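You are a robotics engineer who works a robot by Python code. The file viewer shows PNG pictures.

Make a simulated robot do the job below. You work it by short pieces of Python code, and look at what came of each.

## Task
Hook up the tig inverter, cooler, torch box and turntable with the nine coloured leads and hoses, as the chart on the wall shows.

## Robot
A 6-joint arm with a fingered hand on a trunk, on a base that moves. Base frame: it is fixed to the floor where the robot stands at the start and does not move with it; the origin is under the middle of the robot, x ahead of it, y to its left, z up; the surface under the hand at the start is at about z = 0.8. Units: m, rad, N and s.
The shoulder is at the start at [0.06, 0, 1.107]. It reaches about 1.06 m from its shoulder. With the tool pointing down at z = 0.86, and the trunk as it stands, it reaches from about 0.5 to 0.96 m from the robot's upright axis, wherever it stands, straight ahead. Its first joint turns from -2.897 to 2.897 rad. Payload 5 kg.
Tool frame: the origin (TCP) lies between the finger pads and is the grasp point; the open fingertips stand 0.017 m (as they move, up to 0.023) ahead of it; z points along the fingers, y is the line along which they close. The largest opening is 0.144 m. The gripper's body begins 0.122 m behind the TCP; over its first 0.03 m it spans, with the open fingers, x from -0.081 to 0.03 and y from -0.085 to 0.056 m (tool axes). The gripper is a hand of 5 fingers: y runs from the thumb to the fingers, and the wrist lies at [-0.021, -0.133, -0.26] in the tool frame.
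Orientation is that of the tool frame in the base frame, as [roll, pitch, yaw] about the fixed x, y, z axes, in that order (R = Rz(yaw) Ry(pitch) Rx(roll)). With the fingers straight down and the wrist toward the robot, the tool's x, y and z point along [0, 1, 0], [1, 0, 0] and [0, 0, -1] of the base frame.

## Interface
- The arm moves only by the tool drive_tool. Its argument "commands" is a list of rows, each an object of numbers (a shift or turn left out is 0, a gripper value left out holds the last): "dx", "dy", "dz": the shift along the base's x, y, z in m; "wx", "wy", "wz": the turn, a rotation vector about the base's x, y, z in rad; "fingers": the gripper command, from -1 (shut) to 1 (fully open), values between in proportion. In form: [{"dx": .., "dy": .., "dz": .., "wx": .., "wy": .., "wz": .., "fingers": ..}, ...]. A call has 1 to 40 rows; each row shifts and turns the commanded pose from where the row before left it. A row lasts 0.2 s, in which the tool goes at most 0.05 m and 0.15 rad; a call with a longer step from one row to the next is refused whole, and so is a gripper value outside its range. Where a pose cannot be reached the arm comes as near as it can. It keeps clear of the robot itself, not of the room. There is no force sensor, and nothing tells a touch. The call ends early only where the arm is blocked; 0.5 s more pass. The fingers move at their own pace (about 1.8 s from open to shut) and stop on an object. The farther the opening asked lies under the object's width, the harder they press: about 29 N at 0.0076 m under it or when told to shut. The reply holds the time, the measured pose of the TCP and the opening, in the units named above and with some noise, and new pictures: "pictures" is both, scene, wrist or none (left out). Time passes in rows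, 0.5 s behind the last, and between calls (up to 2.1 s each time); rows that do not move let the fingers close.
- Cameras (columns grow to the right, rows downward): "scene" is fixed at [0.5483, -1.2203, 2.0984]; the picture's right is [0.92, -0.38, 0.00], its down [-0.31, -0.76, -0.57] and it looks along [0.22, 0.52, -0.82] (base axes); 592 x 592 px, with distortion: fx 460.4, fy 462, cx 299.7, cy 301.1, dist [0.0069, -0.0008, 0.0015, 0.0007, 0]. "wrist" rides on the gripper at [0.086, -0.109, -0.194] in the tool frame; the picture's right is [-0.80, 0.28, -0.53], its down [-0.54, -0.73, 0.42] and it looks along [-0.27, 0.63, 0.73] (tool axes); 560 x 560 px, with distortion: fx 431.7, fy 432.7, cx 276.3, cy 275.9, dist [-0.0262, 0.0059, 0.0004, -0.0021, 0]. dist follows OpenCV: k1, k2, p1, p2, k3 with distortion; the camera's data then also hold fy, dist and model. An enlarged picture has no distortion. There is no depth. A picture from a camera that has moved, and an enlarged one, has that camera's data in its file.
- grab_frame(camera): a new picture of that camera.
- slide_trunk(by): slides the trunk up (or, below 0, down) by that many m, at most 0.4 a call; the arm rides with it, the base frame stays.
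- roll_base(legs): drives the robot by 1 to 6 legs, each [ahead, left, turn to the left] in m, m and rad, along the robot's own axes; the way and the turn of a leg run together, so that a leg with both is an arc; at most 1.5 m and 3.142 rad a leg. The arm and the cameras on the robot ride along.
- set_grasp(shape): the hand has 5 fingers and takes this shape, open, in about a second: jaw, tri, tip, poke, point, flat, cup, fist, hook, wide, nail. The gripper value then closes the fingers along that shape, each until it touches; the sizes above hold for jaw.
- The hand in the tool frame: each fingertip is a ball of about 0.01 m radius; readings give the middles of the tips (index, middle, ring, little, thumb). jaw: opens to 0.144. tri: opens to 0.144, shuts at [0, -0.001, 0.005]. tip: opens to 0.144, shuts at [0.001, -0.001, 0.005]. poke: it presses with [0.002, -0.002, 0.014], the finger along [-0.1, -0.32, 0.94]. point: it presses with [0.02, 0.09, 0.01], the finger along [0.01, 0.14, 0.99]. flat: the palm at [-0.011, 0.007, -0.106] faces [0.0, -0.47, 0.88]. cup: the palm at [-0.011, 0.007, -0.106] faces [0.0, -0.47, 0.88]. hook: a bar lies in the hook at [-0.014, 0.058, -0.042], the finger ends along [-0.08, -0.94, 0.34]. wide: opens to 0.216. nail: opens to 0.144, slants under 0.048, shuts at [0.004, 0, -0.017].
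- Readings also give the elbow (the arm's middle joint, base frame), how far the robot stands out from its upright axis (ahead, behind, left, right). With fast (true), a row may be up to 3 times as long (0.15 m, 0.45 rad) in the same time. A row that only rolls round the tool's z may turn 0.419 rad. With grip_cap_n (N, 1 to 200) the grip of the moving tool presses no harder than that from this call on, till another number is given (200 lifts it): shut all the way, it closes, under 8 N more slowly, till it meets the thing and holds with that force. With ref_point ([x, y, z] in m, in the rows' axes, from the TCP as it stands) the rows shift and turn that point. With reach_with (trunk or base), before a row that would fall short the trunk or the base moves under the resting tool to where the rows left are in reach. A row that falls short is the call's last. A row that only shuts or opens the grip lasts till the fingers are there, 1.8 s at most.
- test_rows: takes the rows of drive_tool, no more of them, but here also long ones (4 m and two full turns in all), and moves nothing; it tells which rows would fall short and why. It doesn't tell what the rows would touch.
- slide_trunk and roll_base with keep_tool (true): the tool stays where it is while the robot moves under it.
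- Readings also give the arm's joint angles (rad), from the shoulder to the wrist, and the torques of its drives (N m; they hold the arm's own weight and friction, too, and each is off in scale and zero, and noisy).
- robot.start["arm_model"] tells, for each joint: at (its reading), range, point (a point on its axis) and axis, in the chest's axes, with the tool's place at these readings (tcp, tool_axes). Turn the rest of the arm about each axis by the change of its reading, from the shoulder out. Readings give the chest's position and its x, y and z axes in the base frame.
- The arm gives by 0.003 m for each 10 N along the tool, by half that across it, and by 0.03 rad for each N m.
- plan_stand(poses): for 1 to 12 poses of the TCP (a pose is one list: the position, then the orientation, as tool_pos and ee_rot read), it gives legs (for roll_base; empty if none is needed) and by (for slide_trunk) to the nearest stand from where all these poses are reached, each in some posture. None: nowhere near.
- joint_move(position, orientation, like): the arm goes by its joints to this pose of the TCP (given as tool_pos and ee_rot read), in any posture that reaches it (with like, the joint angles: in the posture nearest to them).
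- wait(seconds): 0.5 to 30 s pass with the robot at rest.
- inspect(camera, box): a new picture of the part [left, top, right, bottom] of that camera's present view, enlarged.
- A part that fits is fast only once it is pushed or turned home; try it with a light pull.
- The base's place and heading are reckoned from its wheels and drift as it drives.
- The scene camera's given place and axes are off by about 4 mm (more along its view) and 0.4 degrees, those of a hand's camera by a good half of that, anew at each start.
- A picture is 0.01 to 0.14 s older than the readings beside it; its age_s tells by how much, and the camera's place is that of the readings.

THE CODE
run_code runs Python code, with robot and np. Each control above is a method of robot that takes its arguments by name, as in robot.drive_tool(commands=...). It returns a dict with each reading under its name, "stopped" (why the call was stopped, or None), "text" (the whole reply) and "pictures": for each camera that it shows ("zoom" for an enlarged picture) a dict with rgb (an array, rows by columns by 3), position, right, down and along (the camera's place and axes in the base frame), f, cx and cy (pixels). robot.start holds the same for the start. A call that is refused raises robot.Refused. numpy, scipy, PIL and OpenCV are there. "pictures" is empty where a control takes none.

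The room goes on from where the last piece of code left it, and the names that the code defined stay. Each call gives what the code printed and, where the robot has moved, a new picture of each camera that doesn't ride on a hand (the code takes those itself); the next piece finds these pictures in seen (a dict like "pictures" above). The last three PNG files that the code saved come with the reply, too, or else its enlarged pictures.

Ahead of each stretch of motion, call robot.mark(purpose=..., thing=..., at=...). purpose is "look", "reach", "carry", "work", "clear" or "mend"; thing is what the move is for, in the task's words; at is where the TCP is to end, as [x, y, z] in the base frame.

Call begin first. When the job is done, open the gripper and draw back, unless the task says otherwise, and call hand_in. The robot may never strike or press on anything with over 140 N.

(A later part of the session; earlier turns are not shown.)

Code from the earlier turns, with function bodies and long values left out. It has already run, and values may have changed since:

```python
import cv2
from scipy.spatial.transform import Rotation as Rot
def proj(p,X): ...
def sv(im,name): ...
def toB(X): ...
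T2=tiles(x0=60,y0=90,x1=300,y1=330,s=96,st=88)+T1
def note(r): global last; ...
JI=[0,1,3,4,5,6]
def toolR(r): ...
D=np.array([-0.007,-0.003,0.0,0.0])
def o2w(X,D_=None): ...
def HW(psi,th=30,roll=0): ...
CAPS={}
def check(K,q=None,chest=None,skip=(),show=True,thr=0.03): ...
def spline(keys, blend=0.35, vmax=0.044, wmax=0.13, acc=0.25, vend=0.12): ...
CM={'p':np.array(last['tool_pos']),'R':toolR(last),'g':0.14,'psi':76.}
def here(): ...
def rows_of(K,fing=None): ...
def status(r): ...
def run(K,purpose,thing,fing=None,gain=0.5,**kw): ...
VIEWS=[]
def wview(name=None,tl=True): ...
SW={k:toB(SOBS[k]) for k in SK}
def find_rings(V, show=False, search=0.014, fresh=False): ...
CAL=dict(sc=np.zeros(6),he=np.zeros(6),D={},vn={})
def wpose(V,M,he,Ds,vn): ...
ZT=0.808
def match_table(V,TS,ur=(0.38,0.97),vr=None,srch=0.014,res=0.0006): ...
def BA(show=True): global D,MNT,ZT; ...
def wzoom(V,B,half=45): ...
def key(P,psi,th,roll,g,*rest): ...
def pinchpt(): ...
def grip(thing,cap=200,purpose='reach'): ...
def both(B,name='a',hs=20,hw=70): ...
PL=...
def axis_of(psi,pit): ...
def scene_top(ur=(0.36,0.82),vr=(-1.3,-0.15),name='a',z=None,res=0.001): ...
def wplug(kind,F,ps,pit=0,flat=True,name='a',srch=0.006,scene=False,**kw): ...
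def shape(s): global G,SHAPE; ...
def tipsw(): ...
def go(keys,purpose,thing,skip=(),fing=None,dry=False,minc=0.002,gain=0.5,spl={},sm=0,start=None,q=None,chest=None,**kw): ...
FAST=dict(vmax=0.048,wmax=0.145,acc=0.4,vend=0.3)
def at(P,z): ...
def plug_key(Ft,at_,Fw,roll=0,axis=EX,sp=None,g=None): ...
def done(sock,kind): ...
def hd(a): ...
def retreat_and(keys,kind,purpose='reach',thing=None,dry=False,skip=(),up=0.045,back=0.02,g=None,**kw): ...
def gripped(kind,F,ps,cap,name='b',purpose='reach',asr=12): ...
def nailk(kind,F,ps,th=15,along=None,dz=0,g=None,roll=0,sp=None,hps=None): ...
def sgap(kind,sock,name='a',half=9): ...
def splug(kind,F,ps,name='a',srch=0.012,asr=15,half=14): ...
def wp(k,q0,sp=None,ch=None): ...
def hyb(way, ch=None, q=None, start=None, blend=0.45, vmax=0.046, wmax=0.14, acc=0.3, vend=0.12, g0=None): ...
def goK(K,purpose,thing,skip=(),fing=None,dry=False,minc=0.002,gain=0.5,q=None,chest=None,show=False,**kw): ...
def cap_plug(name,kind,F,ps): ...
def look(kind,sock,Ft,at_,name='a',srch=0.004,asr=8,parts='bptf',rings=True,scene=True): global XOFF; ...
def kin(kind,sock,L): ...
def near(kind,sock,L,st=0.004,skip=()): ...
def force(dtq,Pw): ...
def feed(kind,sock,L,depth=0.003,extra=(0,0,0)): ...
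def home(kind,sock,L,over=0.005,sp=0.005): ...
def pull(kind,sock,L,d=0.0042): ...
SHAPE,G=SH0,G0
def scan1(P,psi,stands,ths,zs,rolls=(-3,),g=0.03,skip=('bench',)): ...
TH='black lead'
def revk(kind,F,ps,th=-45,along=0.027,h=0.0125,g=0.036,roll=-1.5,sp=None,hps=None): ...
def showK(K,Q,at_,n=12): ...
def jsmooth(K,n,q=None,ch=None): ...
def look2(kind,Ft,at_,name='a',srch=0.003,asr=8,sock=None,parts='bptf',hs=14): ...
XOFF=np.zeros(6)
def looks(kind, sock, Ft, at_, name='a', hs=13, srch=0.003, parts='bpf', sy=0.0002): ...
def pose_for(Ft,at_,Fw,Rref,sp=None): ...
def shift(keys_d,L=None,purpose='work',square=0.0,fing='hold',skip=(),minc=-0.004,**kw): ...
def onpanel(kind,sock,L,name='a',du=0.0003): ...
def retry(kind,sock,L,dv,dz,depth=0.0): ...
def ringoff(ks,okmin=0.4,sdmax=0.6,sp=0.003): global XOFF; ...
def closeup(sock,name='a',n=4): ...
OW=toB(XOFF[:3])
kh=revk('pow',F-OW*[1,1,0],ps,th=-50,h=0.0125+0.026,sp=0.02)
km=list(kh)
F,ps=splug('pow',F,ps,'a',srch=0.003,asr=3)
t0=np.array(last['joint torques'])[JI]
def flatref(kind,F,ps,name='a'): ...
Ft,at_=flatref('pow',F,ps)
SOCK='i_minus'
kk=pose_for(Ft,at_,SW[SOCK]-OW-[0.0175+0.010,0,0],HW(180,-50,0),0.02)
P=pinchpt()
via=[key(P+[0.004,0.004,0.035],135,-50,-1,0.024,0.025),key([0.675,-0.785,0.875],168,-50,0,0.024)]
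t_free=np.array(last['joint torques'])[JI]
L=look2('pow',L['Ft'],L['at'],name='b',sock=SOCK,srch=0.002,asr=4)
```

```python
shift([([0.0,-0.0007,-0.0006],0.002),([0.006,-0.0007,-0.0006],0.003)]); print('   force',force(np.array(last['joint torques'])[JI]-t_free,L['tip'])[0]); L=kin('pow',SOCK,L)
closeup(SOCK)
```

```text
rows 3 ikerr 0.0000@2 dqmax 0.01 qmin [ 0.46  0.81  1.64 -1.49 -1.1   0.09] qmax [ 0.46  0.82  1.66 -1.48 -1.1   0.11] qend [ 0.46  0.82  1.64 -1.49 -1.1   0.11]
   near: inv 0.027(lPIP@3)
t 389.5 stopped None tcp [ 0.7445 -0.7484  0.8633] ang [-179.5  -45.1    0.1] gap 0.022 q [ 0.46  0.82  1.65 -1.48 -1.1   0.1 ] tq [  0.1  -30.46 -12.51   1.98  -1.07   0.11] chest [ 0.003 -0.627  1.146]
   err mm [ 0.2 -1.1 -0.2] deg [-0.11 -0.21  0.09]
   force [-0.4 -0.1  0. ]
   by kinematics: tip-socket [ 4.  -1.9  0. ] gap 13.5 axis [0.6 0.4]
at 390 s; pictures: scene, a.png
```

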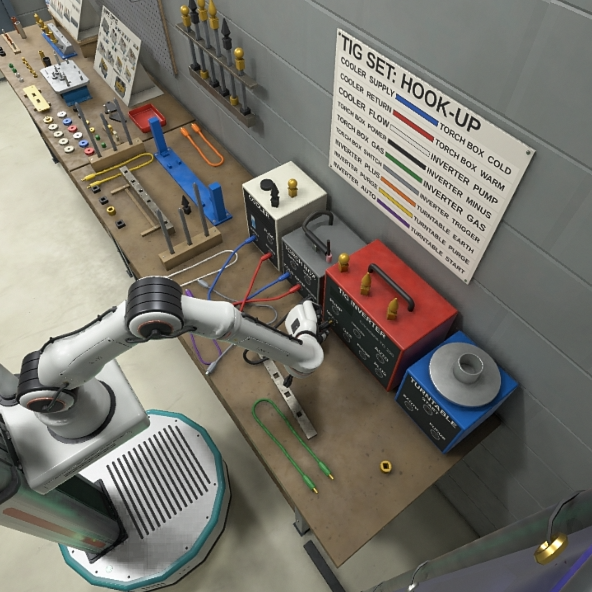

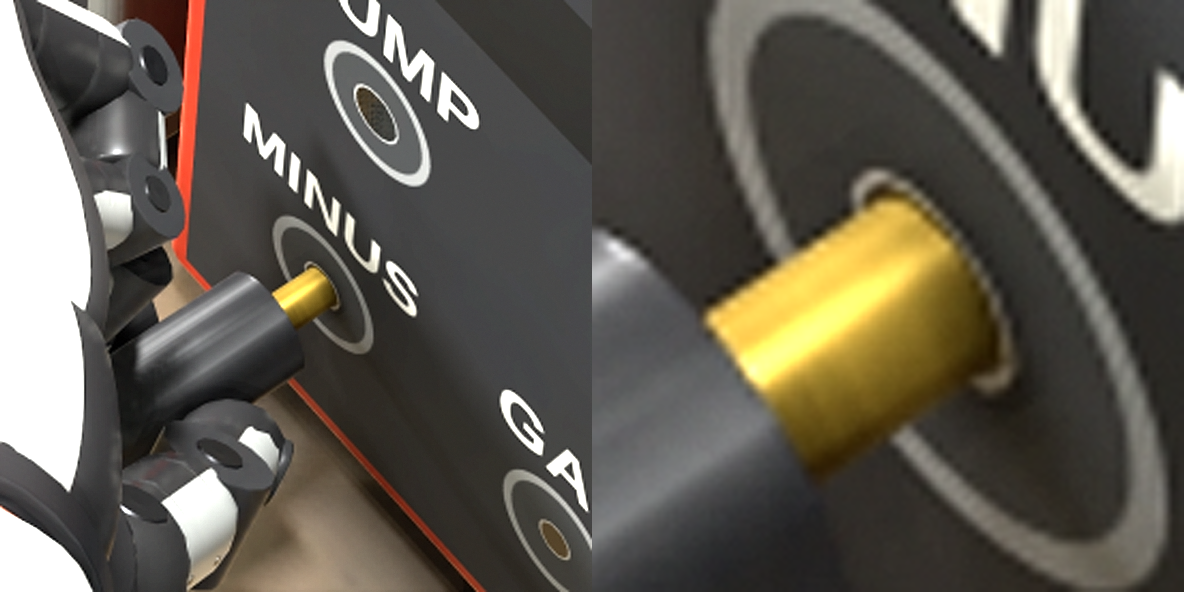

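```python
shift([([0.006,0.0009,0.0002],0.006),([0.0135+0.013,0.0009,0.0005],0.009)],fing=-1,grip_cap_n=200,minc=-0.01); tipsw()
print('   force',force(np.array(last['joint torques'])[JI]-t_free,L['tip'])[0]); L=kin('pow',SOCK,L)
im1=sgap('pow',SOCK,None)
sv(im1,'a')
```

```text
rows 4 ikerr 0.0000@0 dqmax 0.03 qmin [ 0.44  0.82  1.55 -1.51 -1.1   0.1 ] qmax [ 0.46  0.87  1.65 -1.49 -1.1   0.16] qend [ 0.44  0.87  1.55 -1.51 -1.1   0.16]
   near: inv 0.000(lPIP@4), tbox 0.020(rPIP@4)
t 390.7 stopped None tcp [ 0.7608 -0.747   0.8661] ang [-179.5  -44.8    0.1] gap 0.0206 q [ 0.44  0.86  1.57 -1.51 -1.1   0.16] tq [ -4.42 -35.44 -21.96   5.49   0.85  -0.79] chest [ 0.    -0.627  1.147]
   err mm [-10.   -0.6   2.1] deg [-0.08  0.13  0.13]
   tips world [array([ 0.7631, -0.7314,  0.8612]), array([ 0.7616, -0.768 ,  0.8627])] [0.0017, 0.0156, 0.0052] [0.002, -0.021, 0.0028]
   force [-24.6  -1.7   2.4]
   by kinematics: tip-socket [20.5 -1.   2.4] gap -3.0 axis [0.7 0.1]
   scene gap i_minus -0.5 mm
at 391 s; pictures: scene, a.png
```

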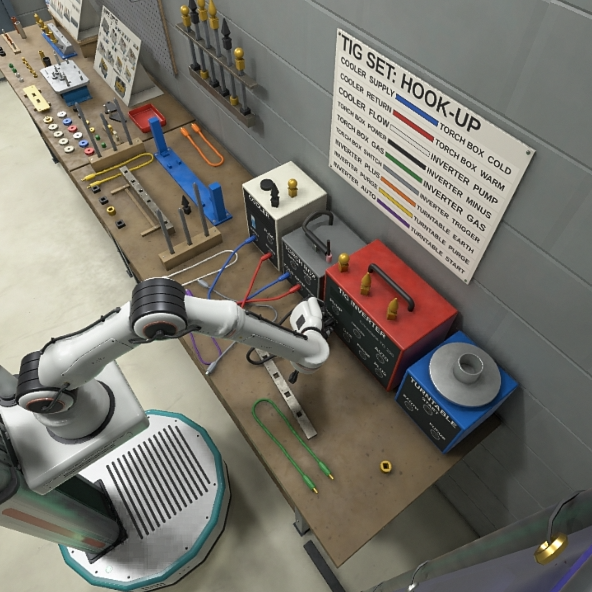

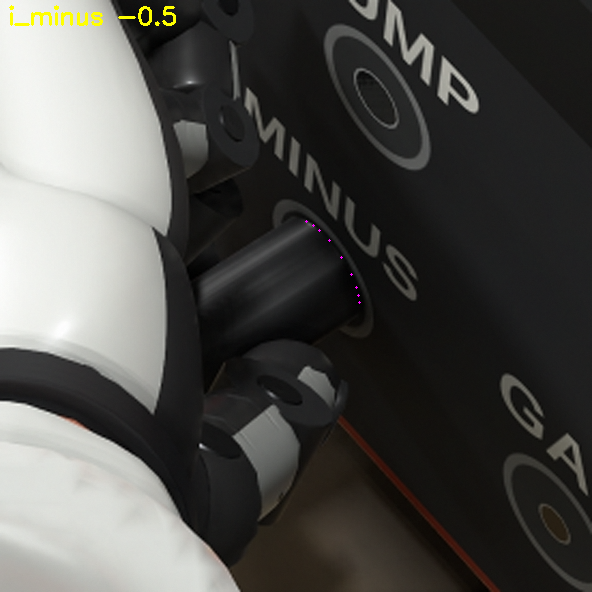

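```python
L=pull('pow',SOCK,L,d=0.007); sgap('pow',SOCK,'b'); done('i_minus','pow')
G1=splug('hose',[0.503,-1.098],-88,'a'); G2=splug('hose',[0.448,-1.10],-88,None)
SH0,G0=SHAPE,G.copy(); SHAPE='nail'; G=np.array([0.0035,0,-0.0165])
CAPS.pop('green1'); CAPS.pop('green2')
scan1(at(G1[0]-0.0195*hd(G1[1]),0.0155),G1[1],[(0.002,-0.627,0)],(15,),(1.147,1.0),g=0.024)
scan1([0.468,-1.04,ZT+0.0155],-110,[(0.002,-0.627,0)],(15,),(1.147,1.0),g=0.024)
up=lambda ro:Rot.from_euler('x',ro,degrees=True).as_matrix()@[0,0,1]
scan1(SW['t_gas']-[0.016,0,0]+0.009*up(28),0,[(0.002,-0.627,0)],(12,16),(1.147,1.0),rolls=(28,),g=0.0165,skip=('bench','tbox'))
for ro in (20,38): scan1(SW['i_gas']-[0.016,0,0]+0.009*up(ro),0,[(0.002,-0.627,0)],(12,16),(1.147,),rolls=(ro,),g=0.0165)
SHAPE,G=SH0,G0
```

```text
rows 4 ikerr 0.0000@4 dqmax 0.02 qmin [ 0.44  0.84  1.54 -1.51 -1.1   0.13] qmax [ 0.45  0.87  1.6  -1.49 -1.1   0.17] qend [ 0.45  0.84  1.6  -1.49 -1.1   0.13]
   near: inv 0.000(lPIP@0), tbox 0.020(rPIP@0)
t 391.8 stopped None tcp [ 0.758  -0.7464  0.8647] ang [-179.7  -45.3    0.2] gap 0.0191 q [ 0.45  0.84  1.6  -1.49 -1.1   0.12] tq [  0.6  -30.87 -10.3    1.21  -1.84   0.38] chest [ 0.003 -0.628  1.148]
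   err mm [4.2 0.  0.7] deg [-0.19 -0.39 -0.11]
   force [ 6.7 -0.3 -2.4]
   by kinematics: tip-socket [18.1 -0.6  2.5] gap -0.6 axis [0.5 0.7]
   scene gap i_minus -0.5 mm
plug face [ 0.5022 -1.0973  0.8082] psi -87.1 pitch 0.0 n [64] inl 1.00 sd mm [0.06 0.08 0.2 ] [0.1 0.2]
plug face [ 0.4473 -1.1001  0.8082] psi -87.1 pitch 0.0 n [64] inl 1.00 sd mm [0.05 0.08 0.2 ] [0.1 0.2]
   (0.002, -0.627) 1.147 psi -87 th 15 ro -3 [ 0.55  1.12  1.12 -1.09  1.71  2.34] m0.66 s0.07 flat 0.041(lDIP)
   (0.002, -0.627) 1.0 psi -87 th 15 ro -3 [ 0.55  0.89  1.17 -1.19  1.94  2.13] m0.87 s0.07 flat 0.041(lDIP)
   (0.002, -0.627) 1.147 psi -110 th 15 ro -3 [ 0.59  1.15  1.08 -0.98  1.91  2.49] m0.51 s0.07 flat 0.036(lDIP)
   (0.002, -0.627) 1.0 psi -110 th 15 ro -3 [ 0.59  0.91  1.13 -1.13  2.18  2.28] m0.68 s0.07 flat 0.036(lDIP)
   (0.002, -0.627) 1.147 psi 0 th 12 ro 28 [-0.02  0.71  1.4  -0.5   1.02  1.56] m1.16 s0.09 inv 0.010(iPIP)
   (0.002, -0.627) 1.147 psi 0 th 16 ro 28 [-0.03  0.68  1.48 -0.5   0.91  1.67] m1.09 s0.10 inv 0.013(iPIP)
   (0.002, -0.627) 1.0 psi 0 th 12 ro 28 [-0.02  0.58  1.25 -0.57  1.37  1.38] m1.21 s0.08 inv 0.010(iPIP)
   (0.002, -0.627) 1.0 psi 0 th 16 ro 28 [-0.03  0.53  1.33 -0.55  1.26  1.48] m1.23 s0.09 inv 0.013(iPIP)
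   (0.002, -0.627) 1.147 psi 0 th 12 ro 20 [ 0.23  0.87  1.33 -0.61  0.85  1.48] m1.19 s0.09 inv 0.005(ttip)
   (0.002, -0.627) 1.147 psi 0 th 16 ro 20 [ 0.24  0.84  1.41 -0.61  0.74  1.58] m1.16 s0.08 inv 0.005(ttip)
   (0.002, -0.627) 1.147 psi 0 th 12 ro 38 [ 0.36  0.95  1.2  -0.18  0.99  1.02] m1.11 s0.08 F3 0.001(cam)
   (0.002, -0.627) 1.147 psi 0 th 16 ro 38 [ 0.36  0.91  1.29 -0.12  0.87  1.08] m1.15 s0.09 inv 0.005(ttip)
at 392 s; pictures: scene, b.png, a.png
```

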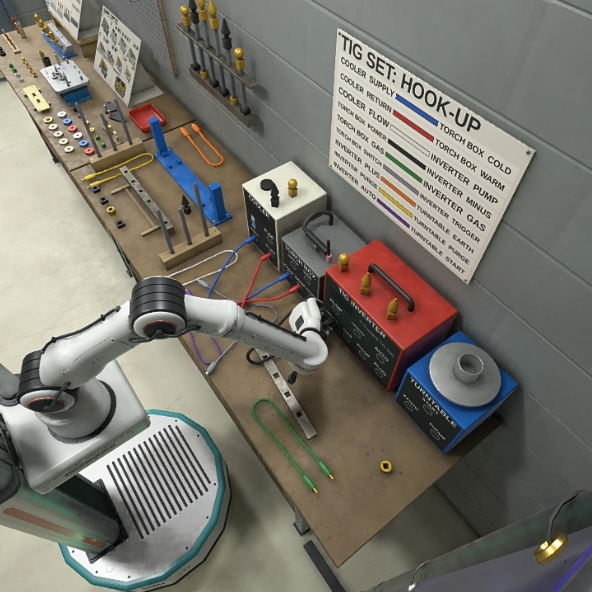

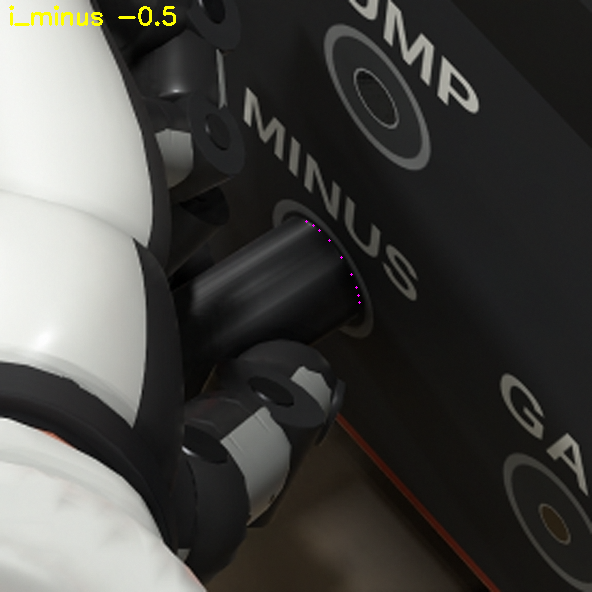

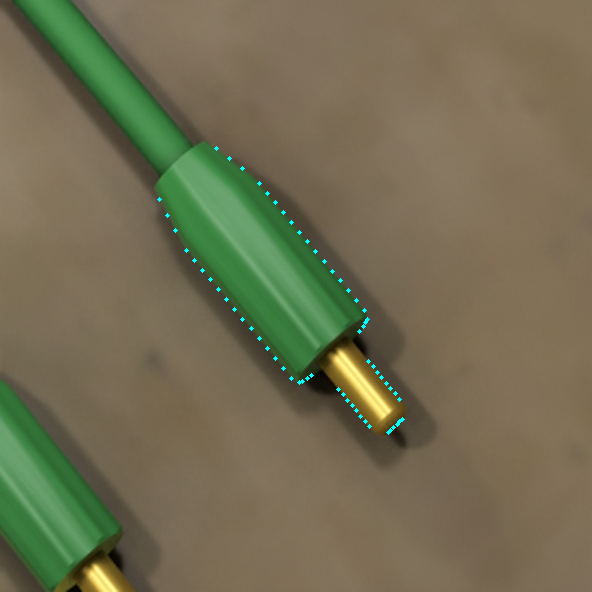

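```python
def opengrip(gap):
    k=np.array(here()); k[:3]=o2w(last['tool_pos']); k[6]=gap; run(np.array([here(),k,k,k]),'clear',TH,gain=0.5)
opengrip(0.036); TH='green hose'; g=0.036
F,ps=G1; lf=hd(ps+90)
kh=list(F-0.0195*hd(ps)+0.008*lf); kh[2]=ZT+0.045; kh+= [ps,15,-3,g]; kh[:2]=(np.array(kh[:3])-HW(ps,15,-3)@[0.0035,0,-0.0165])[:2]
wh=wp(kh,[0.55,1.12,1.12,-1.09,1.71,2.34],sp=0.025); print(np.round(wh[:7],2)); best=None
for q5c,q7a,q7b in [(-1.6,0.6,1.0),(-1.6,0.8,0.8),(-1.8,0.8,1.1),(-1.4,0.6,1.0),(-2.0,1.0,1.2)]:
    wm=list(wh); wm[2]+=0.05; wm[1]+=0.035; wm[0]+=0.01; wm[4]-=0.2; wm[5]-=0.2; wm[7]=None
    way=[[0.735,-0.75,0.90,-1.44,-1.05,0.1,g,0.025],[0.63,-0.83,0.97,q5c,-0.4,q7a,g],[0.56,-0.92,0.97,q5c,0.4,q7b,g],wm,wh]
    K,Q=jsmooth(hyb(way,acc=0.45,vend=0.25,vmax=0.048,wmax=0.147,blend=0.3),2); t=robot.test_rows(commands=rows_of(K)[:40]); print(q5c,q7a,q7b,len(K),t['text'][:130].replace('\n',' '))
    if 'every row' in t['text']: _,E,b=check(K,skip=['P_i_minus']); showK(K,Q,np.array([1,0,0])); best=K; break
```

```text
t 392.9 stopped None tcp [ 0.7585 -0.7466  0.8642] ang [-179.6  -45.1    0.2] gap 0.0363 q [ 0.45  0.84  1.6  -1.49 -1.1   0.13] tq [ -0.07 -30.97 -12.85   1.89  -0.97   0.21] chest [ 0.003 -0.626  1.147]
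   err mm [ 0.5 -0.2 -0.5] deg [-0.19 -0.22  0.01]
[ 0.51 -1.08  0.84 -1.12  1.79  2.27  0.04]
-1.6 0.6 1.0 39 every row is in reach fingertips at the last pose, as now bent (base frame): [[0.715, -0.939, 0.841], [0.74, -0.896, 0.917], [0.73
rows 38 ikerr 0.0000@15 dqmax 0.12 qmin [ 0.36  0.21  1.12 -1.6  -1.1   0.12] qmax [ 0.55  1.06  2.17 -1.12  1.79  2.27] qend [ 0.55  1.06  1.12 -1.12  1.79  2.27]
   near: inv 0.013(lPIP@0), tbox 0.028(rPIP@0)
      [ 0.758 -0.746  0.864] [180. -45.   0.] pin [-0.71 -0.01 -0.71] [ 0.45  0.84  1.6  -1.5  -1.1   0.13]
      [ 0.726 -0.758  0.906] [171. -43.  -0.] pin [-0.72  0.11 -0.68] [ 0.46  0.66  1.79 -1.46 -0.99  0.15]
      [ 0.673 -0.798  0.941] [149. -34.   2.] pin [-0.71  0.41 -0.57] [ 0.45  0.42  1.99 -1.53 -0.66  0.4 ]
      [ 0.626 -0.839  0.965] [124. -31.   3.] pin [-0.5   0.7  -0.51] [ 0.43  0.26  2.12 -1.59 -0.31  0.63]
      [ 0.591 -0.88   0.97 ] [ 99. -29.   3.] pin [-0.16  0.86 -0.49] [ 0.4   0.21  2.17 -1.6   0.04  0.82]
      [ 0.566 -0.916  0.966] [ 74. -27.   0.] pin [ 0.24  0.85 -0.46] [ 0.37  0.25  2.14 -1.58  0.37  1.01]
      [ 0.552 -0.943  0.956] [ 50. -22.  -3.] pin [ 0.62  0.69 -0.38] [ 0.36  0.32  2.07 -1.51  0.63  1.2 ]
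      [ 0.544 -0.966  0.942] [ 25. -15.  -6.] pin [ 0.89  0.38 -0.26] [ 0.37  0.42  1.96 -1.42  0.85  1.4 ]
      [ 0.537 -0.989  0.928] [-0. -8. -7.] pin [ 0.99 -0.02 -0.14] [ 0.39  0.52  1.83 -1.33  1.06  1.59]
      [ 0.53  -1.01   0.915] [-25.  -1.  -7.] pin [ 0.9  -0.43 -0.02] [ 0.42  0.63  1.68 -1.25  1.27  1.78]
      [ 0.522 -1.031  0.902] [-50.   5.  -5.] pin [ 0.65 -0.76  0.09] [ 0.46  0.75  1.51 -1.17  1.48  1.97]
      [ 0.516 -1.051  0.884] [-69.  10.  -3.] pin [ 0.37 -0.91  0.17] [ 0.5   0.87  1.35 -1.13  1.63  2.11]
      [ 0.511 -1.07   0.857] [-81.  13.  -3.] pin [ 0.16 -0.96  0.23] [ 0.53  1.    1.2  -1.12  1.74  2.22]
      [ 0.508 -1.078  0.845] [-87.  15.  -3.] pin [ 0.06 -0.96  0.26] [ 0.55  1.06  1.12 -1.12  1.79  2.27]
at 393 s; pictures: scene
```

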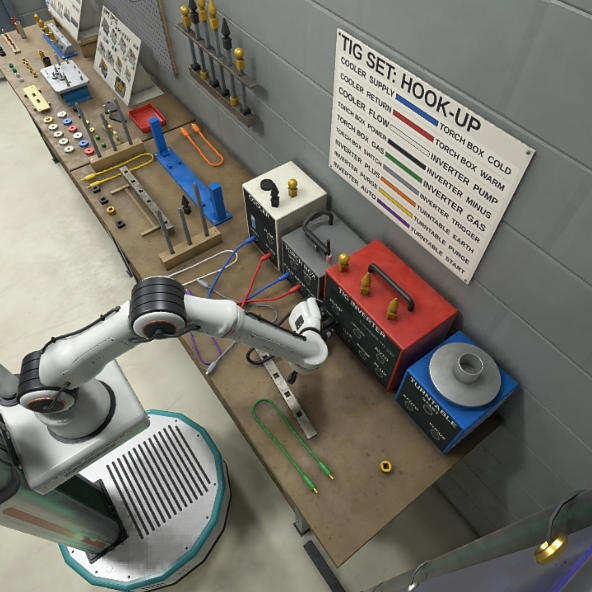

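```python
run(best,'reach',TH); shape('nail'); XOFF=np.zeros(6)
V=wview('b'); print(list(find_rings(V,fresh=True))); match_table(V,T2,srch=0.008,vr=(-1.28,-0.7)); BA(); status(last)
o=wplug('hose',F,ps,name='a',srch=0.005); VIEWS.pop()
```

```text
t 401.1 stopped None tcp [ 0.5084 -1.0783  0.8456] ang [-87.1  14.9  -3.2] gap 0.0365 q [ 0.55  1.06  1.12 -1.13  1.8   2.26] tq [ -0.11 -34.13 -12.71  -1.82   0.57  -0.06] chest [ 0.003 -0.626  1.147]
   err mm [0.  0.  0.7] deg [ 0.13  0.2  -0.04]
t 402.0 stopped None tcp [ 0.5086 -1.0784  0.8459] ang [-87.1  14.9  -3.2] gap 0.1393 q [ 0.55  1.06  1.12 -1.13  1.8   2.26] tq [ -0.1  -33.45 -12.45  -1.76   0.62   0.03] chest [ 0.003 -0.626  1.147]
[]
matches 7 7 median [-1.2 -1.2]
rms 0.48 views 14 scene [ 13.5   8.3 -10.9   0.5   2.6   0.5] 
he [ 1.   2.3  0.8  1.4 -3.6  1. ] +- [0.7 0.5 1.2 0.8 0.6 1.2] D [-10.2   0.5   0.   -0. ] rows 0.8595 0.9344 ZT 0.7999 +- 0.0013 span 0.8836
t 402.0 stopped None tcp [ 0.5073 -1.0796  0.8459] ang [-87.1  14.9  -3.2] gap 0.1393 q [ 0.55  1.06  1.12 -1.13  1.8   2.26] tq [ -0.1  -33.45 -12.45  -1.76   0.62   0.03] chest [ 0.002 -0.628  1.147]
plug face [ 0.502  -1.0974  0.8082] psi -87.1 pitch 0.0 n [64] inl 1.00 sd mm [0.1  0.05 0.19] [0.1 0.2]
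   in tool: face [0.0075 0.004  0.0407] axis [0.967 0.002 0.256] pinch pt [-0.0142  0.004   0.0533] along 0.0193 tool [ 0.5072 -1.0794  0.8453]
at 402 s; pictures: scene, b.png, a.png
```

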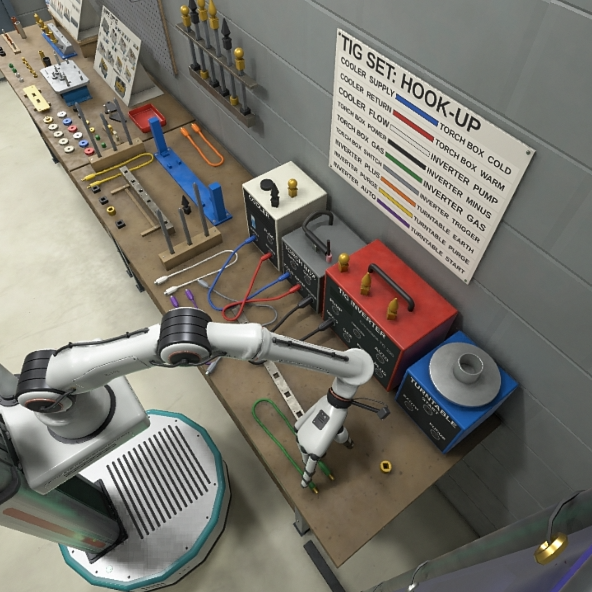

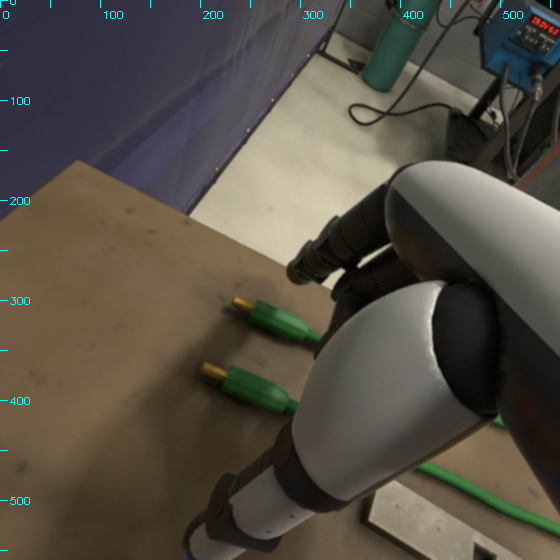

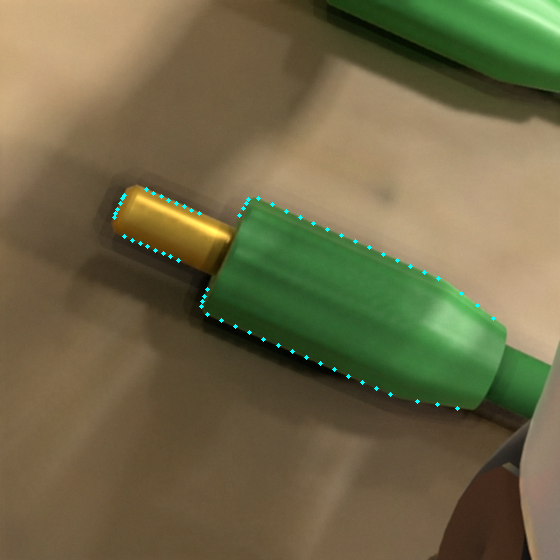

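```python
F,ps=o[0],o[1]; cap_plug('green2','hose',G2[0],G2[1]); lf=hd(ps+90); CM['g']=0.024
k0=np.array(here()); k1=np.array(nailk('hose',F+0.003*lf,ps,th=15,along=0.0195,dz=0.026,roll=-3,g=0.024)[:7])
K1=np.array([k0+(k1-k0)*t for t in (0,0.1,0.25,0.42,0.6,0.75,0.88,1.0)])
K2=spline([list(k1),nailk('hose',F+0.0035*lf,ps,th=15,along=0.0195,dz=0.011,roll=-3,g=0.024,sp=0.008),nailk('hose',F+0.007*lf,ps,th=15,along=0.0195,dz=0.003,roll=-3,g=0.024,sp=0.005)])
goK(np.vstack([K1,K2[1:]]),'reach',TH,skip=['bench'],minc=-0.002,gain=0.3); tipsw()
def shut(kind,F,ps,cap=22): return gripped(kind,F,ps,cap)
Ft,at_=shut('hose',F+0.007*lf,ps+4)
```

```text
rows 11 ikerr 0.0000@4 dqmax 0.01 qmin [ 0.55  1.06  1.09 -1.12  1.73  2.27] qmax [ 0.55  1.15  1.13 -1.1   1.8   2.33] qend [ 0.55  1.15  1.09 -1.1   1.73  2.33]
   near: green2 0.003(iDIP@11)
t 404.6 stopped None tcp [ 0.5066 -1.0789  0.7976] ang [-87.   14.9  -3.2] gap 0.0245 q [ 0.55  1.15  1.08 -1.1   1.74  2.32] tq [  0.01 -34.27 -12.27  -1.59   0.68   0.01] chest [ 0.002 -0.628  1.147]
   err mm [-0.6  0.4  1. ] deg [0.12 0.25 0.04]
   tips world [array([ 0.4849, -1.08  ,  0.815 ]), array([ 0.5312, -1.0761,  0.8144])] [0.0041, 0.0227, -0.0156] [0.0032, -0.0237, -0.018]
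t 406.1 stopped None tcp [ 0.5067 -1.0788  0.7979] ang [-87.1  14.9  -3.2] gap 0.008 q [ 0.55  1.15  1.08 -1.1   1.74  2.32] tq [  0.15 -33.95 -12.38  -1.71   0.6   -0.04] chest [ 0.002 -0.628  1.147]
   tips [0.0051, 0.0133, -0.0157] [0.0039, -0.0167, -0.0181]
   tips world [array([ 0.4944, -1.0803,  0.8151]), array([ 0.5243, -1.077 ,  0.8154])] [0.0051, 0.0133, -0.0157] [0.0039, -0.0167, -0.0181]
plug face [ 0.5099 -1.098   0.8082] psi -85.3 pitch 0.0 n [49] inl 0.96 sd mm [0.12 0.05 0.19] [0.2 0.2]
   in tool: face [ 0.0213 -0.0018 -0.006 ] axis [ 0.967 -0.03   0.254] pinch pt [-0.0017 -0.0011  0.0064] along 0.0207 tool [ 0.5065 -1.0791  0.7971]
at 406 s; pictures: scene, b.png
```

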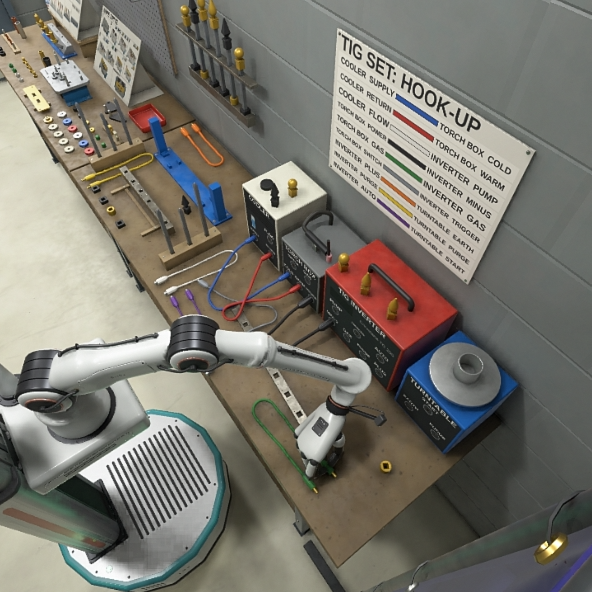

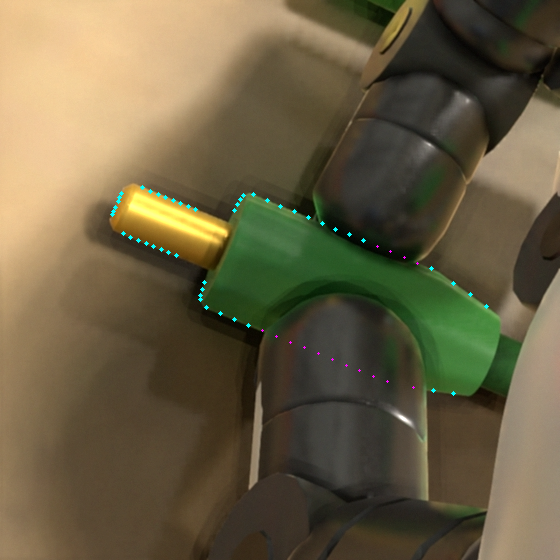

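```python
CAPS.pop('green2'); SOCK='t_gas'; RO=28; g=CM['g']; P=pinchpt()
def stand_key(kind,sock,Ft,at_,roll,stand=0.02,pit=9,sp=0.025):
    a=axis_of(0,np.radians(pit)); tip=SW[sock]+[-stand,0,0.003]; k=plug_key(Ft,at_,tip-PL[kind]['Lp']*a,roll,axis=a,sp=sp); return k
via=[key(P+[0.012,0.003,0.035],-82,15,-2,g,0.025),key([0.60,-1.02,0.90],-55,15,4,g),key([0.66,-0.88,0.97],-25,17,15,g),key([0.675,-0.69,0.965],-4,22,26,g)]
check([np.array(plug_key(Ft,at_,SW[SOCK],RO)[:7])],q=[-0.02,0.71,1.4,-0.5,1.02,1.56])
go(via+[stand_key('hose',SOCK,Ft,at_,RO)],'carry',TH,fing='hold',skip=['bench'],spl=dict(acc=0.35,vend=0.15)); tipsw()
L=look('hose',SOCK,Ft,at_,srch=0.005,asr=8)
T=scene_top(name='b')
```

```text
rows 0 ikerr 0.0000@0 dqmax 0.00 qmin [-0.03  0.69  1.45 -0.51  0.97  1.66] qmax [-0.03  0.69  1.45 -0.51  0.97  1.66] qend [-0.03  0.69  1.45 -0.51  0.97  1.66]
   near: tbox 0.009(ttip@0), inv 0.018(iPIP@0)
rows 19 ikerr 0.0000@10 dqmax 0.09 qmin [-0.03  0.4   1.09 -1.1   0.61  1.92] qmax [ 0.55  1.15  1.89 -0.54  1.74  2.32] qend [-0.03  0.53  1.77 -0.54  0.61  1.92]
   near: 
t 411.0 stopped None tcp [ 0.7326 -0.6152  0.9218] ang [ 2.6 23.8 28.2] gap 0.0076 q [-0.03  0.53  1.76 -0.52  0.62  1.91] tq [ -0.25 -28.54 -14.19  -0.59  -1.07  -0.05] chest [ 0.001 -0.627  1.148]
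   err mm [ 0.6 -0.1  0.2] deg [ 0.25  0.18 -0.16]
   tips world [array([ 0.7318, -0.6347,  0.93  ]), array([ 0.7278, -0.6098,  0.9452])] [0.0051, 0.0133, -0.0157] [0.0031, -0.016, -0.0183]
   rings ['t_gas', 't_switch', 'i_pump', 'i_gas'] shift [0.5 0.2 0.4] res 0.1
plug face [ 0.7498 -0.6189  0.9355] psi -0.4 pitch 10.4 n [46, 27] inl 0.99 sd mm [0.04 0.03 0.14] [0.1 0.5]
   tip-socket mm [-19.5   0.2   4. ] face gap 35.2 | in tool [ 0.021  -0.0021 -0.0064] [ 0.973 -0.04   0.229] th 13.3 e 6.8 along 20.1 | tool-cmd [0.7 0.4 0.2]
at 411 s; pictures: scene, a.png, b.png
```

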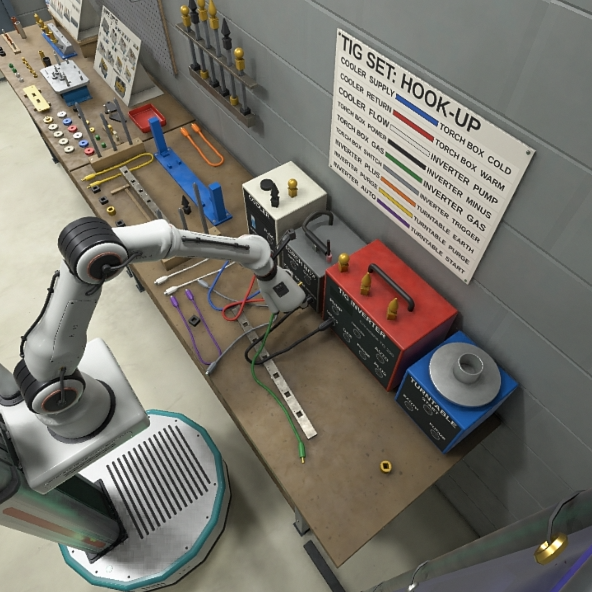

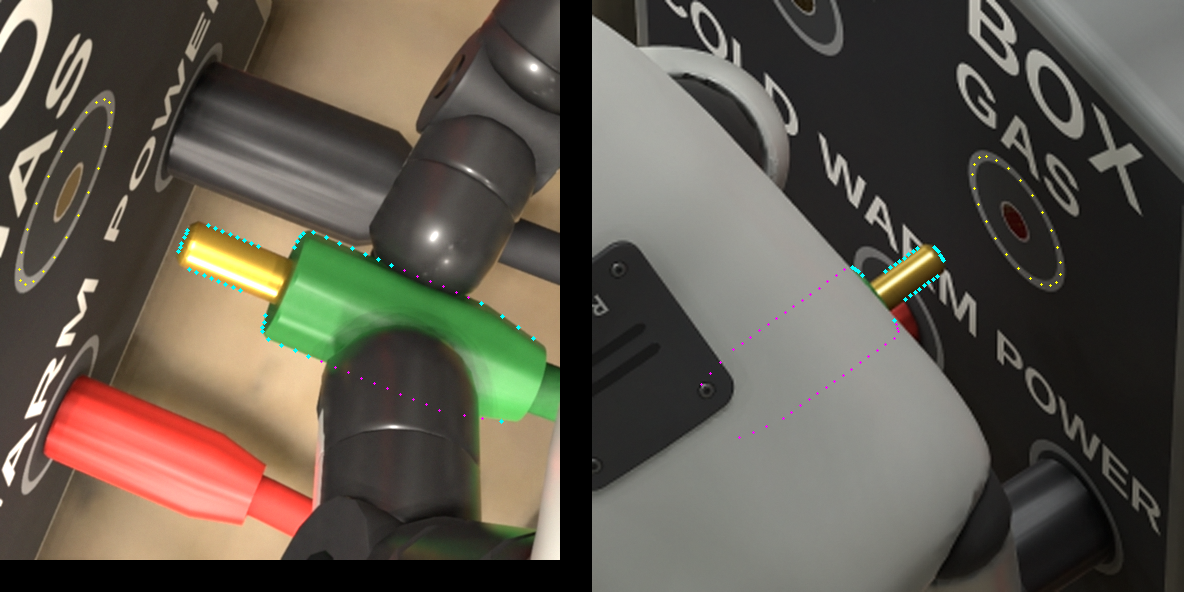

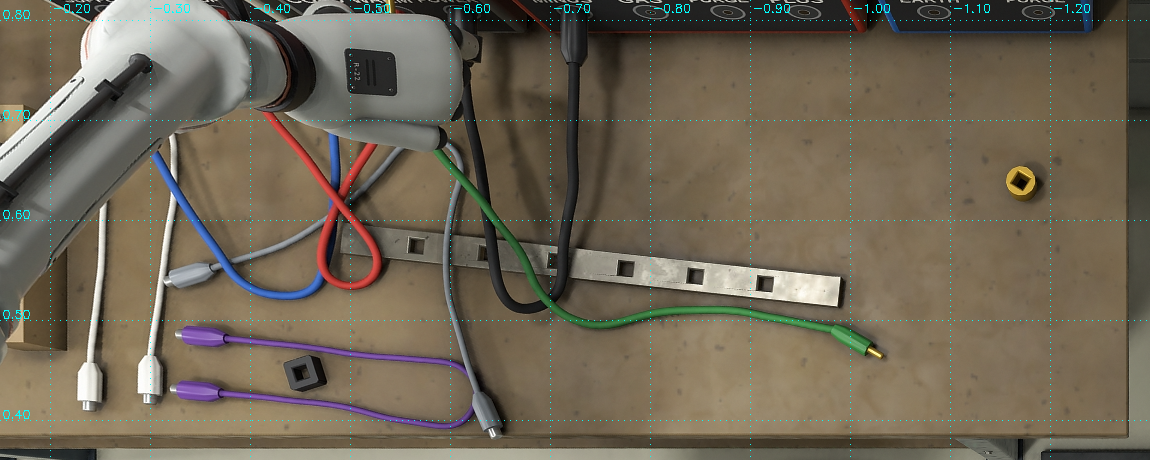

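```python
def fnow(L): return force(np.array(last['joint torques'])[JI]-t_free,L['tip'])[0]
def enter(kind,sock,L,depth=0.0045):
    global t_free
    L=near(kind,sock,L,st=0.003); t_free=np.array(last['joint torques'])[JI]
    L=feed(kind,sock,L,depth=depth); ok=fnow(L)[0]>-3.5 and L['tip'][0]-SW[sock][0]>depth-0.002; print('   entered',ok); return L,ok
L,ok=enter('hose',SOCK,L)
if ok:
    L=home('hose',SOCK,L,over=0.0055); L=pull('hose',SOCK,L)
```

```text
rows 6 ikerr 0.0000@2 dqmax 0.08 qmin [-0.03  0.54  1.5  -0.53  0.61  1.64] qmax [-0.02  0.66  1.77 -0.49  0.97  1.92] qend [-0.02  0.66  1.5  -0.5   0.97  1.64]
   near: tbox 0.028(ttip@6)
t 412.7 stopped None tcp [ 0.7461 -0.6161  0.9241] ang [-2.5 12.3 28.1] gap 0.0075 q [-0.02  0.65  1.51 -0.5   0.97  1.65] tq [ -0.06 -30.74 -15.29  -0.62  -0.67  -0.01] chest [ 0.002 -0.627  1.148]
   err mm [-0.2 -0.6  0.3] deg [-0.01 -0.15 -0.12]
   by kinematics: tip-socket [-3.4 -0.4  0.4] gap 19.3 axis [0.  0.2]
rows 3 ikerr 0.0000@3 dqmax 0.01 qmin [-0.03  0.66  1.47 -0.5   0.97  1.63] qmax [-0.02  0.68  1.5  -0.5   0.99  1.64] qend [-0.03  0.68  1.47 -0.5   0.99  1.63]
   near: tbox 0.020(ttip@3), inv 0.028(iPIP@3)
t 413.9 stopped None tcp [ 0.7538 -0.6156  0.9231] ang [-2.5 12.4 28.1] gap 0.0075 q [-0.02  0.67  1.48 -0.5   0.98  1.64] tq [  0.04 -30.97 -15.51  -0.67  -1.08   0.1 ] chest [ 0.001 -0.627  1.148]
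   err mm [-0.4 -0.4 -0.3] deg [-0.02 -0.27 -0.18]
   force [-2.   0.2  0.8]
   by kinematics: tip-socket [ 3.8  0.2 -0.2] gap 12.2 axis [-0.1  0.4]
   entered True
rows 4 ikerr 0.0000@0 dqmax 0.02 qmin [-0.03  0.68  1.39 -0.5   0.99  1.61] qmax [-0.02  0.72  1.47 -0.5   1.03  1.63] qend [-0.02  0.72  1.39 -0.5   1.03  1.61]
   near: tbox 0.002(ttip@4), inv 0.011(iPIP@4)
t 415.3 stopped None tcp [ 0.7647 -0.6162  0.9236] ang [-2.6 12.1 28.1] gap 0.0056 q [-0.02  0.71  1.41 -0.5   1.02  1.62] tq [  0.21 -32.55 -21.81  -0.85  -4.09   0.55] chest [ 0.    -0.628  1.147]
   err mm [-7.  -1.   0.2] deg [ 0.02  0.02 -0.18]
   tips world [array([ 0.7646, -0.6349,  0.9312]), array([ 0.7609, -0.611 ,  0.9461])] [0.004, 0.0129, -0.015] [-0.0002, -0.015, -0.0179]
   force [-16.8   0.1   2.4]
   by kinematics: tip-socket [15.  -0.5  0.2] gap 1.0 axis [-0.1  0.1]
rows 3 ikerr 0.0000@0 dqmax 0.02 qmin [-0.03  0.7   1.39 -0.51  1.01  1.61] qmax [-0.03  0.73  1.44 -0.5   1.03  1.63] qend [-0.03  0.7   1.44 -0.5   1.01  1.63]
   near: tbox 0.002(ttip@0), inv 0.011(iPIP@0)
t 416.3 stopped None tcp [ 0.7594 -0.6155  0.922 ] ang [-2.5 12.  28.1] gap 0.0047 q [-0.02  0.69  1.45 -0.5   1.    1.63] tq [ -1.56 -32.96 -17.42  -0.49  -1.4   -0.14] chest [ 0.002 -0.629  1.146]
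   err mm [-1.1 -0.4 -1.4] deg [ 0.08  0.07 -0.06]
   force [-2.  -2.1 -2.4]
   by kinematics: tip-socket [ 9.8  0.2 -1.1] gap 6.2 axis [-0. -0.]
at 416 s; pictures: scene
```

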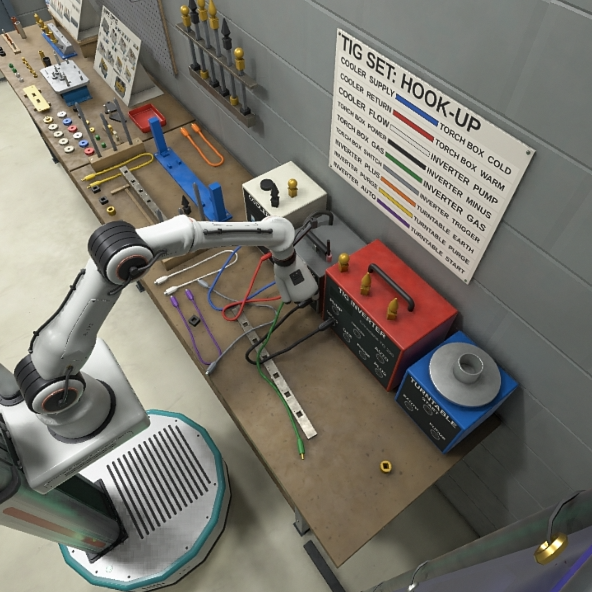

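```python
def stroke(kind,sock,L,d,dv=0,dz=0,n=2):
    k=np.array(here()); K=np.array([k+np.r_[np.array([d,dv,dz])*t,0,0,0,0] for t in np.linspace(0,1,n+1)]); check(K[-1:],thr=0.01)
    run(K,'work',TH,fing=-1,gain=0,grip_cap_n=200); tipsw(); print('   force',fnow(L)); return kin(kind,sock,L)
L=stroke('hose',SOCK,L,0.0155,0,0.0003)
V,a,b=both(pinchpt()+[0.0,0,-0.004],'a',hs=14,hw=90); VIEWS.pop()
```

```text
rows 0 ikerr 0.0000@0 dqmax 0.00 qmin [-0.03  0.73  1.37 -0.51  1.04  1.61] qmax [-0.03  0.73  1.37 -0.51  1.04  1.61] qend [-0.03  0.73  1.37 -0.51  1.04  1.61]
   near: tbox -0.002(ttip@0), inv 0.007(iPIP@0)
t 417.1 stopped None tcp [ 0.7694 -0.6177  0.924 ] ang [-2.8 12.  28. ] gap 0.0052 q [-0.02  0.73  1.39 -0.51  1.04  1.61] tq [ -1.73 -33.3  -20.77  -0.58  -3.97   0.46] chest [ 0.    -0.628  1.147]
   err mm [-6.5 -2.5  0.3] deg [-0.02  0.14 -0.31]
   tips world [array([ 0.7702, -0.6366,  0.9316]), array([ 0.7648, -0.6123,  0.9471])] [0.0049, 0.0131, -0.0149] [-0.0011, -0.0154, -0.0186]
   force [-15.6  -1.9   2. ]
   by kinematics: tip-socket [20.2 -1.5  0.2] gap -4.2 axis [-0.1 -0.1]
at 417 s; pictures: scene, a.png
```

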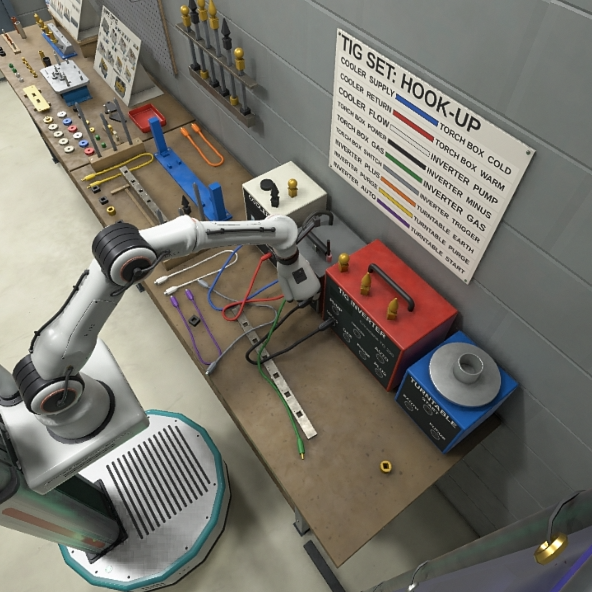

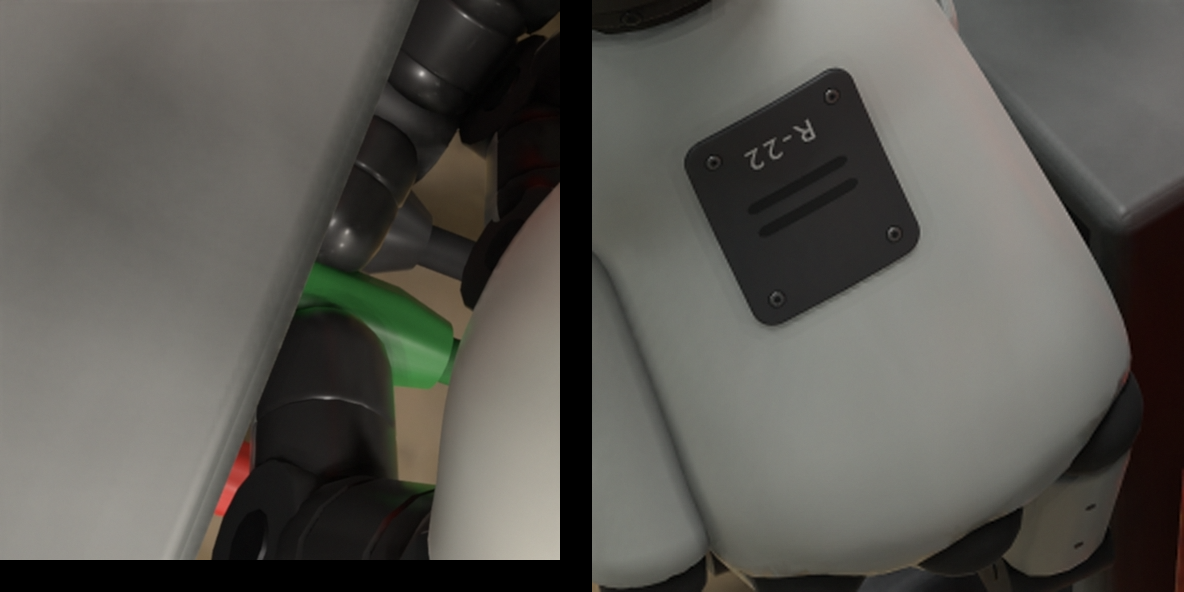

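```python
def reargap(kind,sock,name='a'):
    m=PL[kind]; S=SW[sock]; V=wview(tl=False); i=len(VIEWS)-1; CAL['vn'][i]=XOFF; Rr=S-[m['Lb']+m['Lt'],0,0]; p=wzoom(V,Rr+[0.005,0,0],40); VIEWS.pop(); CAL['vn'].pop(i,None)
    im=np.clip(p['rgb']*1.3,0,255).astype(np.uint8); t=np.linspace(0,2*np.pi,40)[:,None]
    for d,col in ((0,(255,0,255)),(0.005,(255,255,0))):
        for u,v in proj(p,Rr-[d,0,0]+m['rt']*(np.cos(t)*[0,1,0]+np.sin(t)*[0,0,1])): cv2.circle(im,(int(round(u)),int(round(v))),1,col,-1)
    sv(im,name)
reargap('hose',SOCK)
L=pull('hose',SOCK,L,d=0.006)
reargap('hose',SOCK,'b')
```

```text
rows 3 ikerr 0.0000@0 dqmax 0.02 qmin [-0.03  0.71  1.36 -0.51  1.01  1.6 ] qmax [-0.03  0.74  1.42 -0.5   1.04  1.62] qend [-0.03  0.71  1.42 -0.5   1.01  1.62]
   near: tbox -0.002(ttip@0), inv 0.007(iPIP@0)
t 417.9 stopped None tcp [ 0.7678 -0.6167  0.9256] ang [-2.3 12.5 28. ] gap 0.0051 q [-0.02  0.7   1.42 -0.5   1.01  1.62] tq [ -1.59 -29.19 -11.44  -0.36   1.07  -0.54] chest [ 0.003 -0.629  1.147]
   err mm [ 4.4 -1.5  1.9] deg [-0.09 -0.32 -0.02]
   force [ 8.6 -1.8 -0.3]
   by kinematics: tip-socket [17.7 -0.8  1.8] gap -1.7 axis [0.1 0.4]
at 418 s; pictures: scene, a.png, b.png
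```

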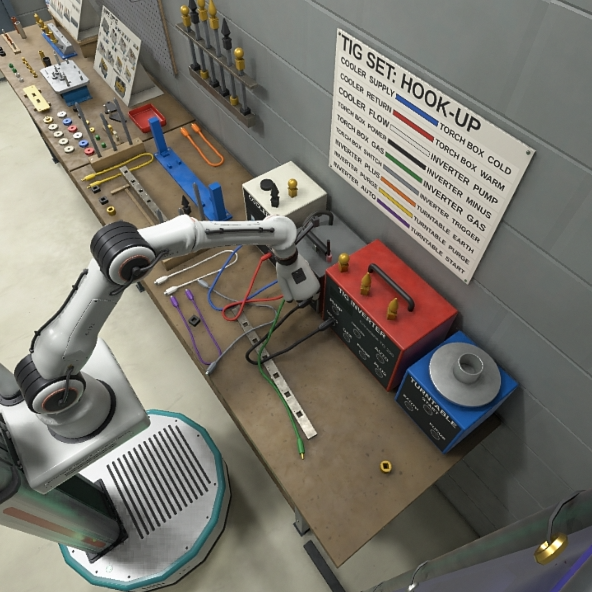

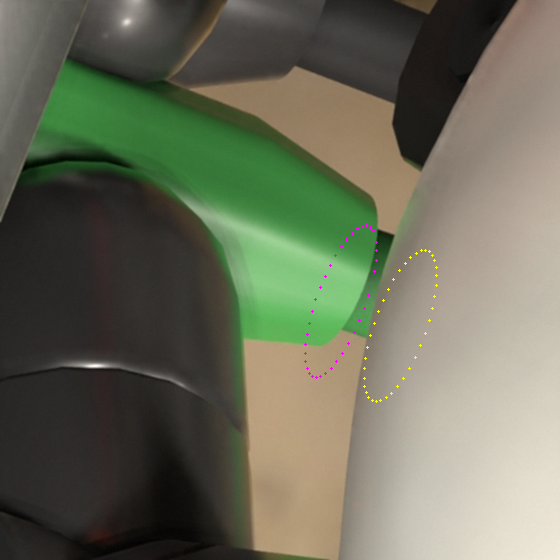

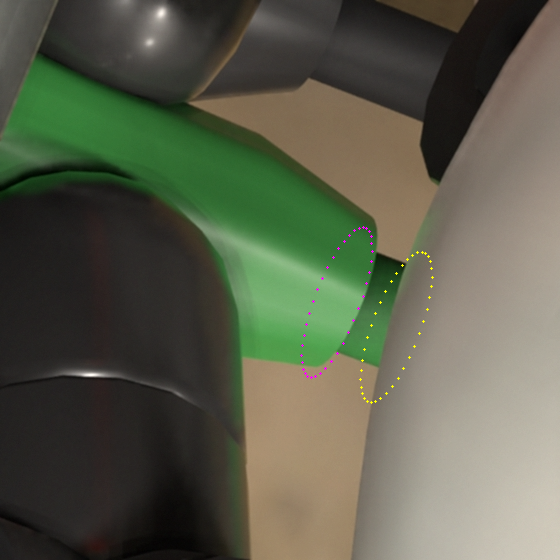

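```python
done('t_gas','hose')
F,ps=splug('hose',[0.472,-1.015],-122,'b')
def hover_keys(kind,F,ps,th=15,hps=None,g=0.027,dz=0.025,back=(0.02,0.05,0.05),dpsi=12,along=None):
    kh=nailk(kind,F,ps,th=th,along=along,dz=dz,roll=-3,g=g,hps=hps); km=list(kh); km[:3]=np.array(km[:3])+back; km[3]+=dpsi; km[7]=None; kh[7]=0.02; return [km,kh]
retreat_and([key([0.66,-0.70,0.985],-15,14,18,0.027)]+hover_keys('hose',F,ps,along=0.0195),'hose',up=0.035,back=0.025,g=0.027,**FAST); tipsw()
sgap('hose','t_gas','b')
o=wplug('hose',F,ps,name='a',srch=0.004); VIEWS.pop()
```

```text
plug face [ 0.4762 -1.0095  0.8083] psi -116.3 pitch 0.0 n [64] inl 1.00 sd mm [0.06 0.08 0.2 ] [0.1 0.2]
rows 20 ikerr 0.0000@5 dqmax 0.18 qmin [-0.02  0.42  1.11 -0.94  1.01  1.6 ] qmax [ 0.54  1.1   1.8  -0.5   2.    2.57] qend [ 0.54  1.1   1.11 -0.92  2.    2.57]
   near: tbox 0.006(ttip@0), inv 0.014(iPIP@0), flat 0.025(ttip@20), bench 0.028(tIP@20)
t 418.9 stopped None tcp [ 0.7667 -0.6166  0.9253] ang [-2.2 12.2 28. ] gap 0.0228 q [-0.02  0.71  1.41 -0.5   1.02  1.61] tq [ -0.13 -31.1  -15.14  -0.77  -0.67   0.01] chest [ 0.002 -0.628  1.146]
   err mm [-1.1  0.1 -0.3] deg [-0.1  -0.02  0.2 ]
rows 20 ikerr 0.0000@5 dqmax 0.18 qmin [-0.02  0.42  1.1  -0.95  1.02  1.6 ] qmax [ 0.53  1.11  1.79 -0.5   2.    2.56] qend [ 0.53  1.11  1.1  -0.92  2.    2.56]
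   near: tbox 0.007(ttip@0), inv 0.015(iPIP@0), flat 0.025(ttip@20), bench 0.028(tIP@20)
t 423.4 stopped None tcp [ 0.4825 -0.9945  0.8185] ang [-116.5   15.    -3.5] gap 0.0284 q [ 0.54  1.12  1.09 -0.93  2.01  2.56] tq [  0.08 -33.73 -11.35  -0.91   1.28   0.02] chest [ 0.001 -0.629  1.147]
   err mm [-0.8 -1.4 -0.1] deg [ 0.17  0.43 -0.17]
   tips world [array([ 0.462 , -0.9824,  0.8357]), array([ 0.5071, -1.0042,  0.8355])] [0.0024, 0.0247, -0.0157] [0.0026, -0.0253, -0.0185]
   scene gap t_gas 0.5 mm
plug face [ 0.4757 -1.0092  0.8082] psi -116.6 pitch 0.0 n [52] inl 1.00 sd mm [0.1  0.07 0.19] [0.2 0.2]
   in tool: face [ 0.0133 -0.0016  0.0138] axis [0.965 0.003 0.261] pinch pt [-0.0072 -0.0017  0.0267] along 0.0181 tool [ 0.4821 -0.994   0.8181]
at 423 s; pictures: scene, b.png, a.png
```

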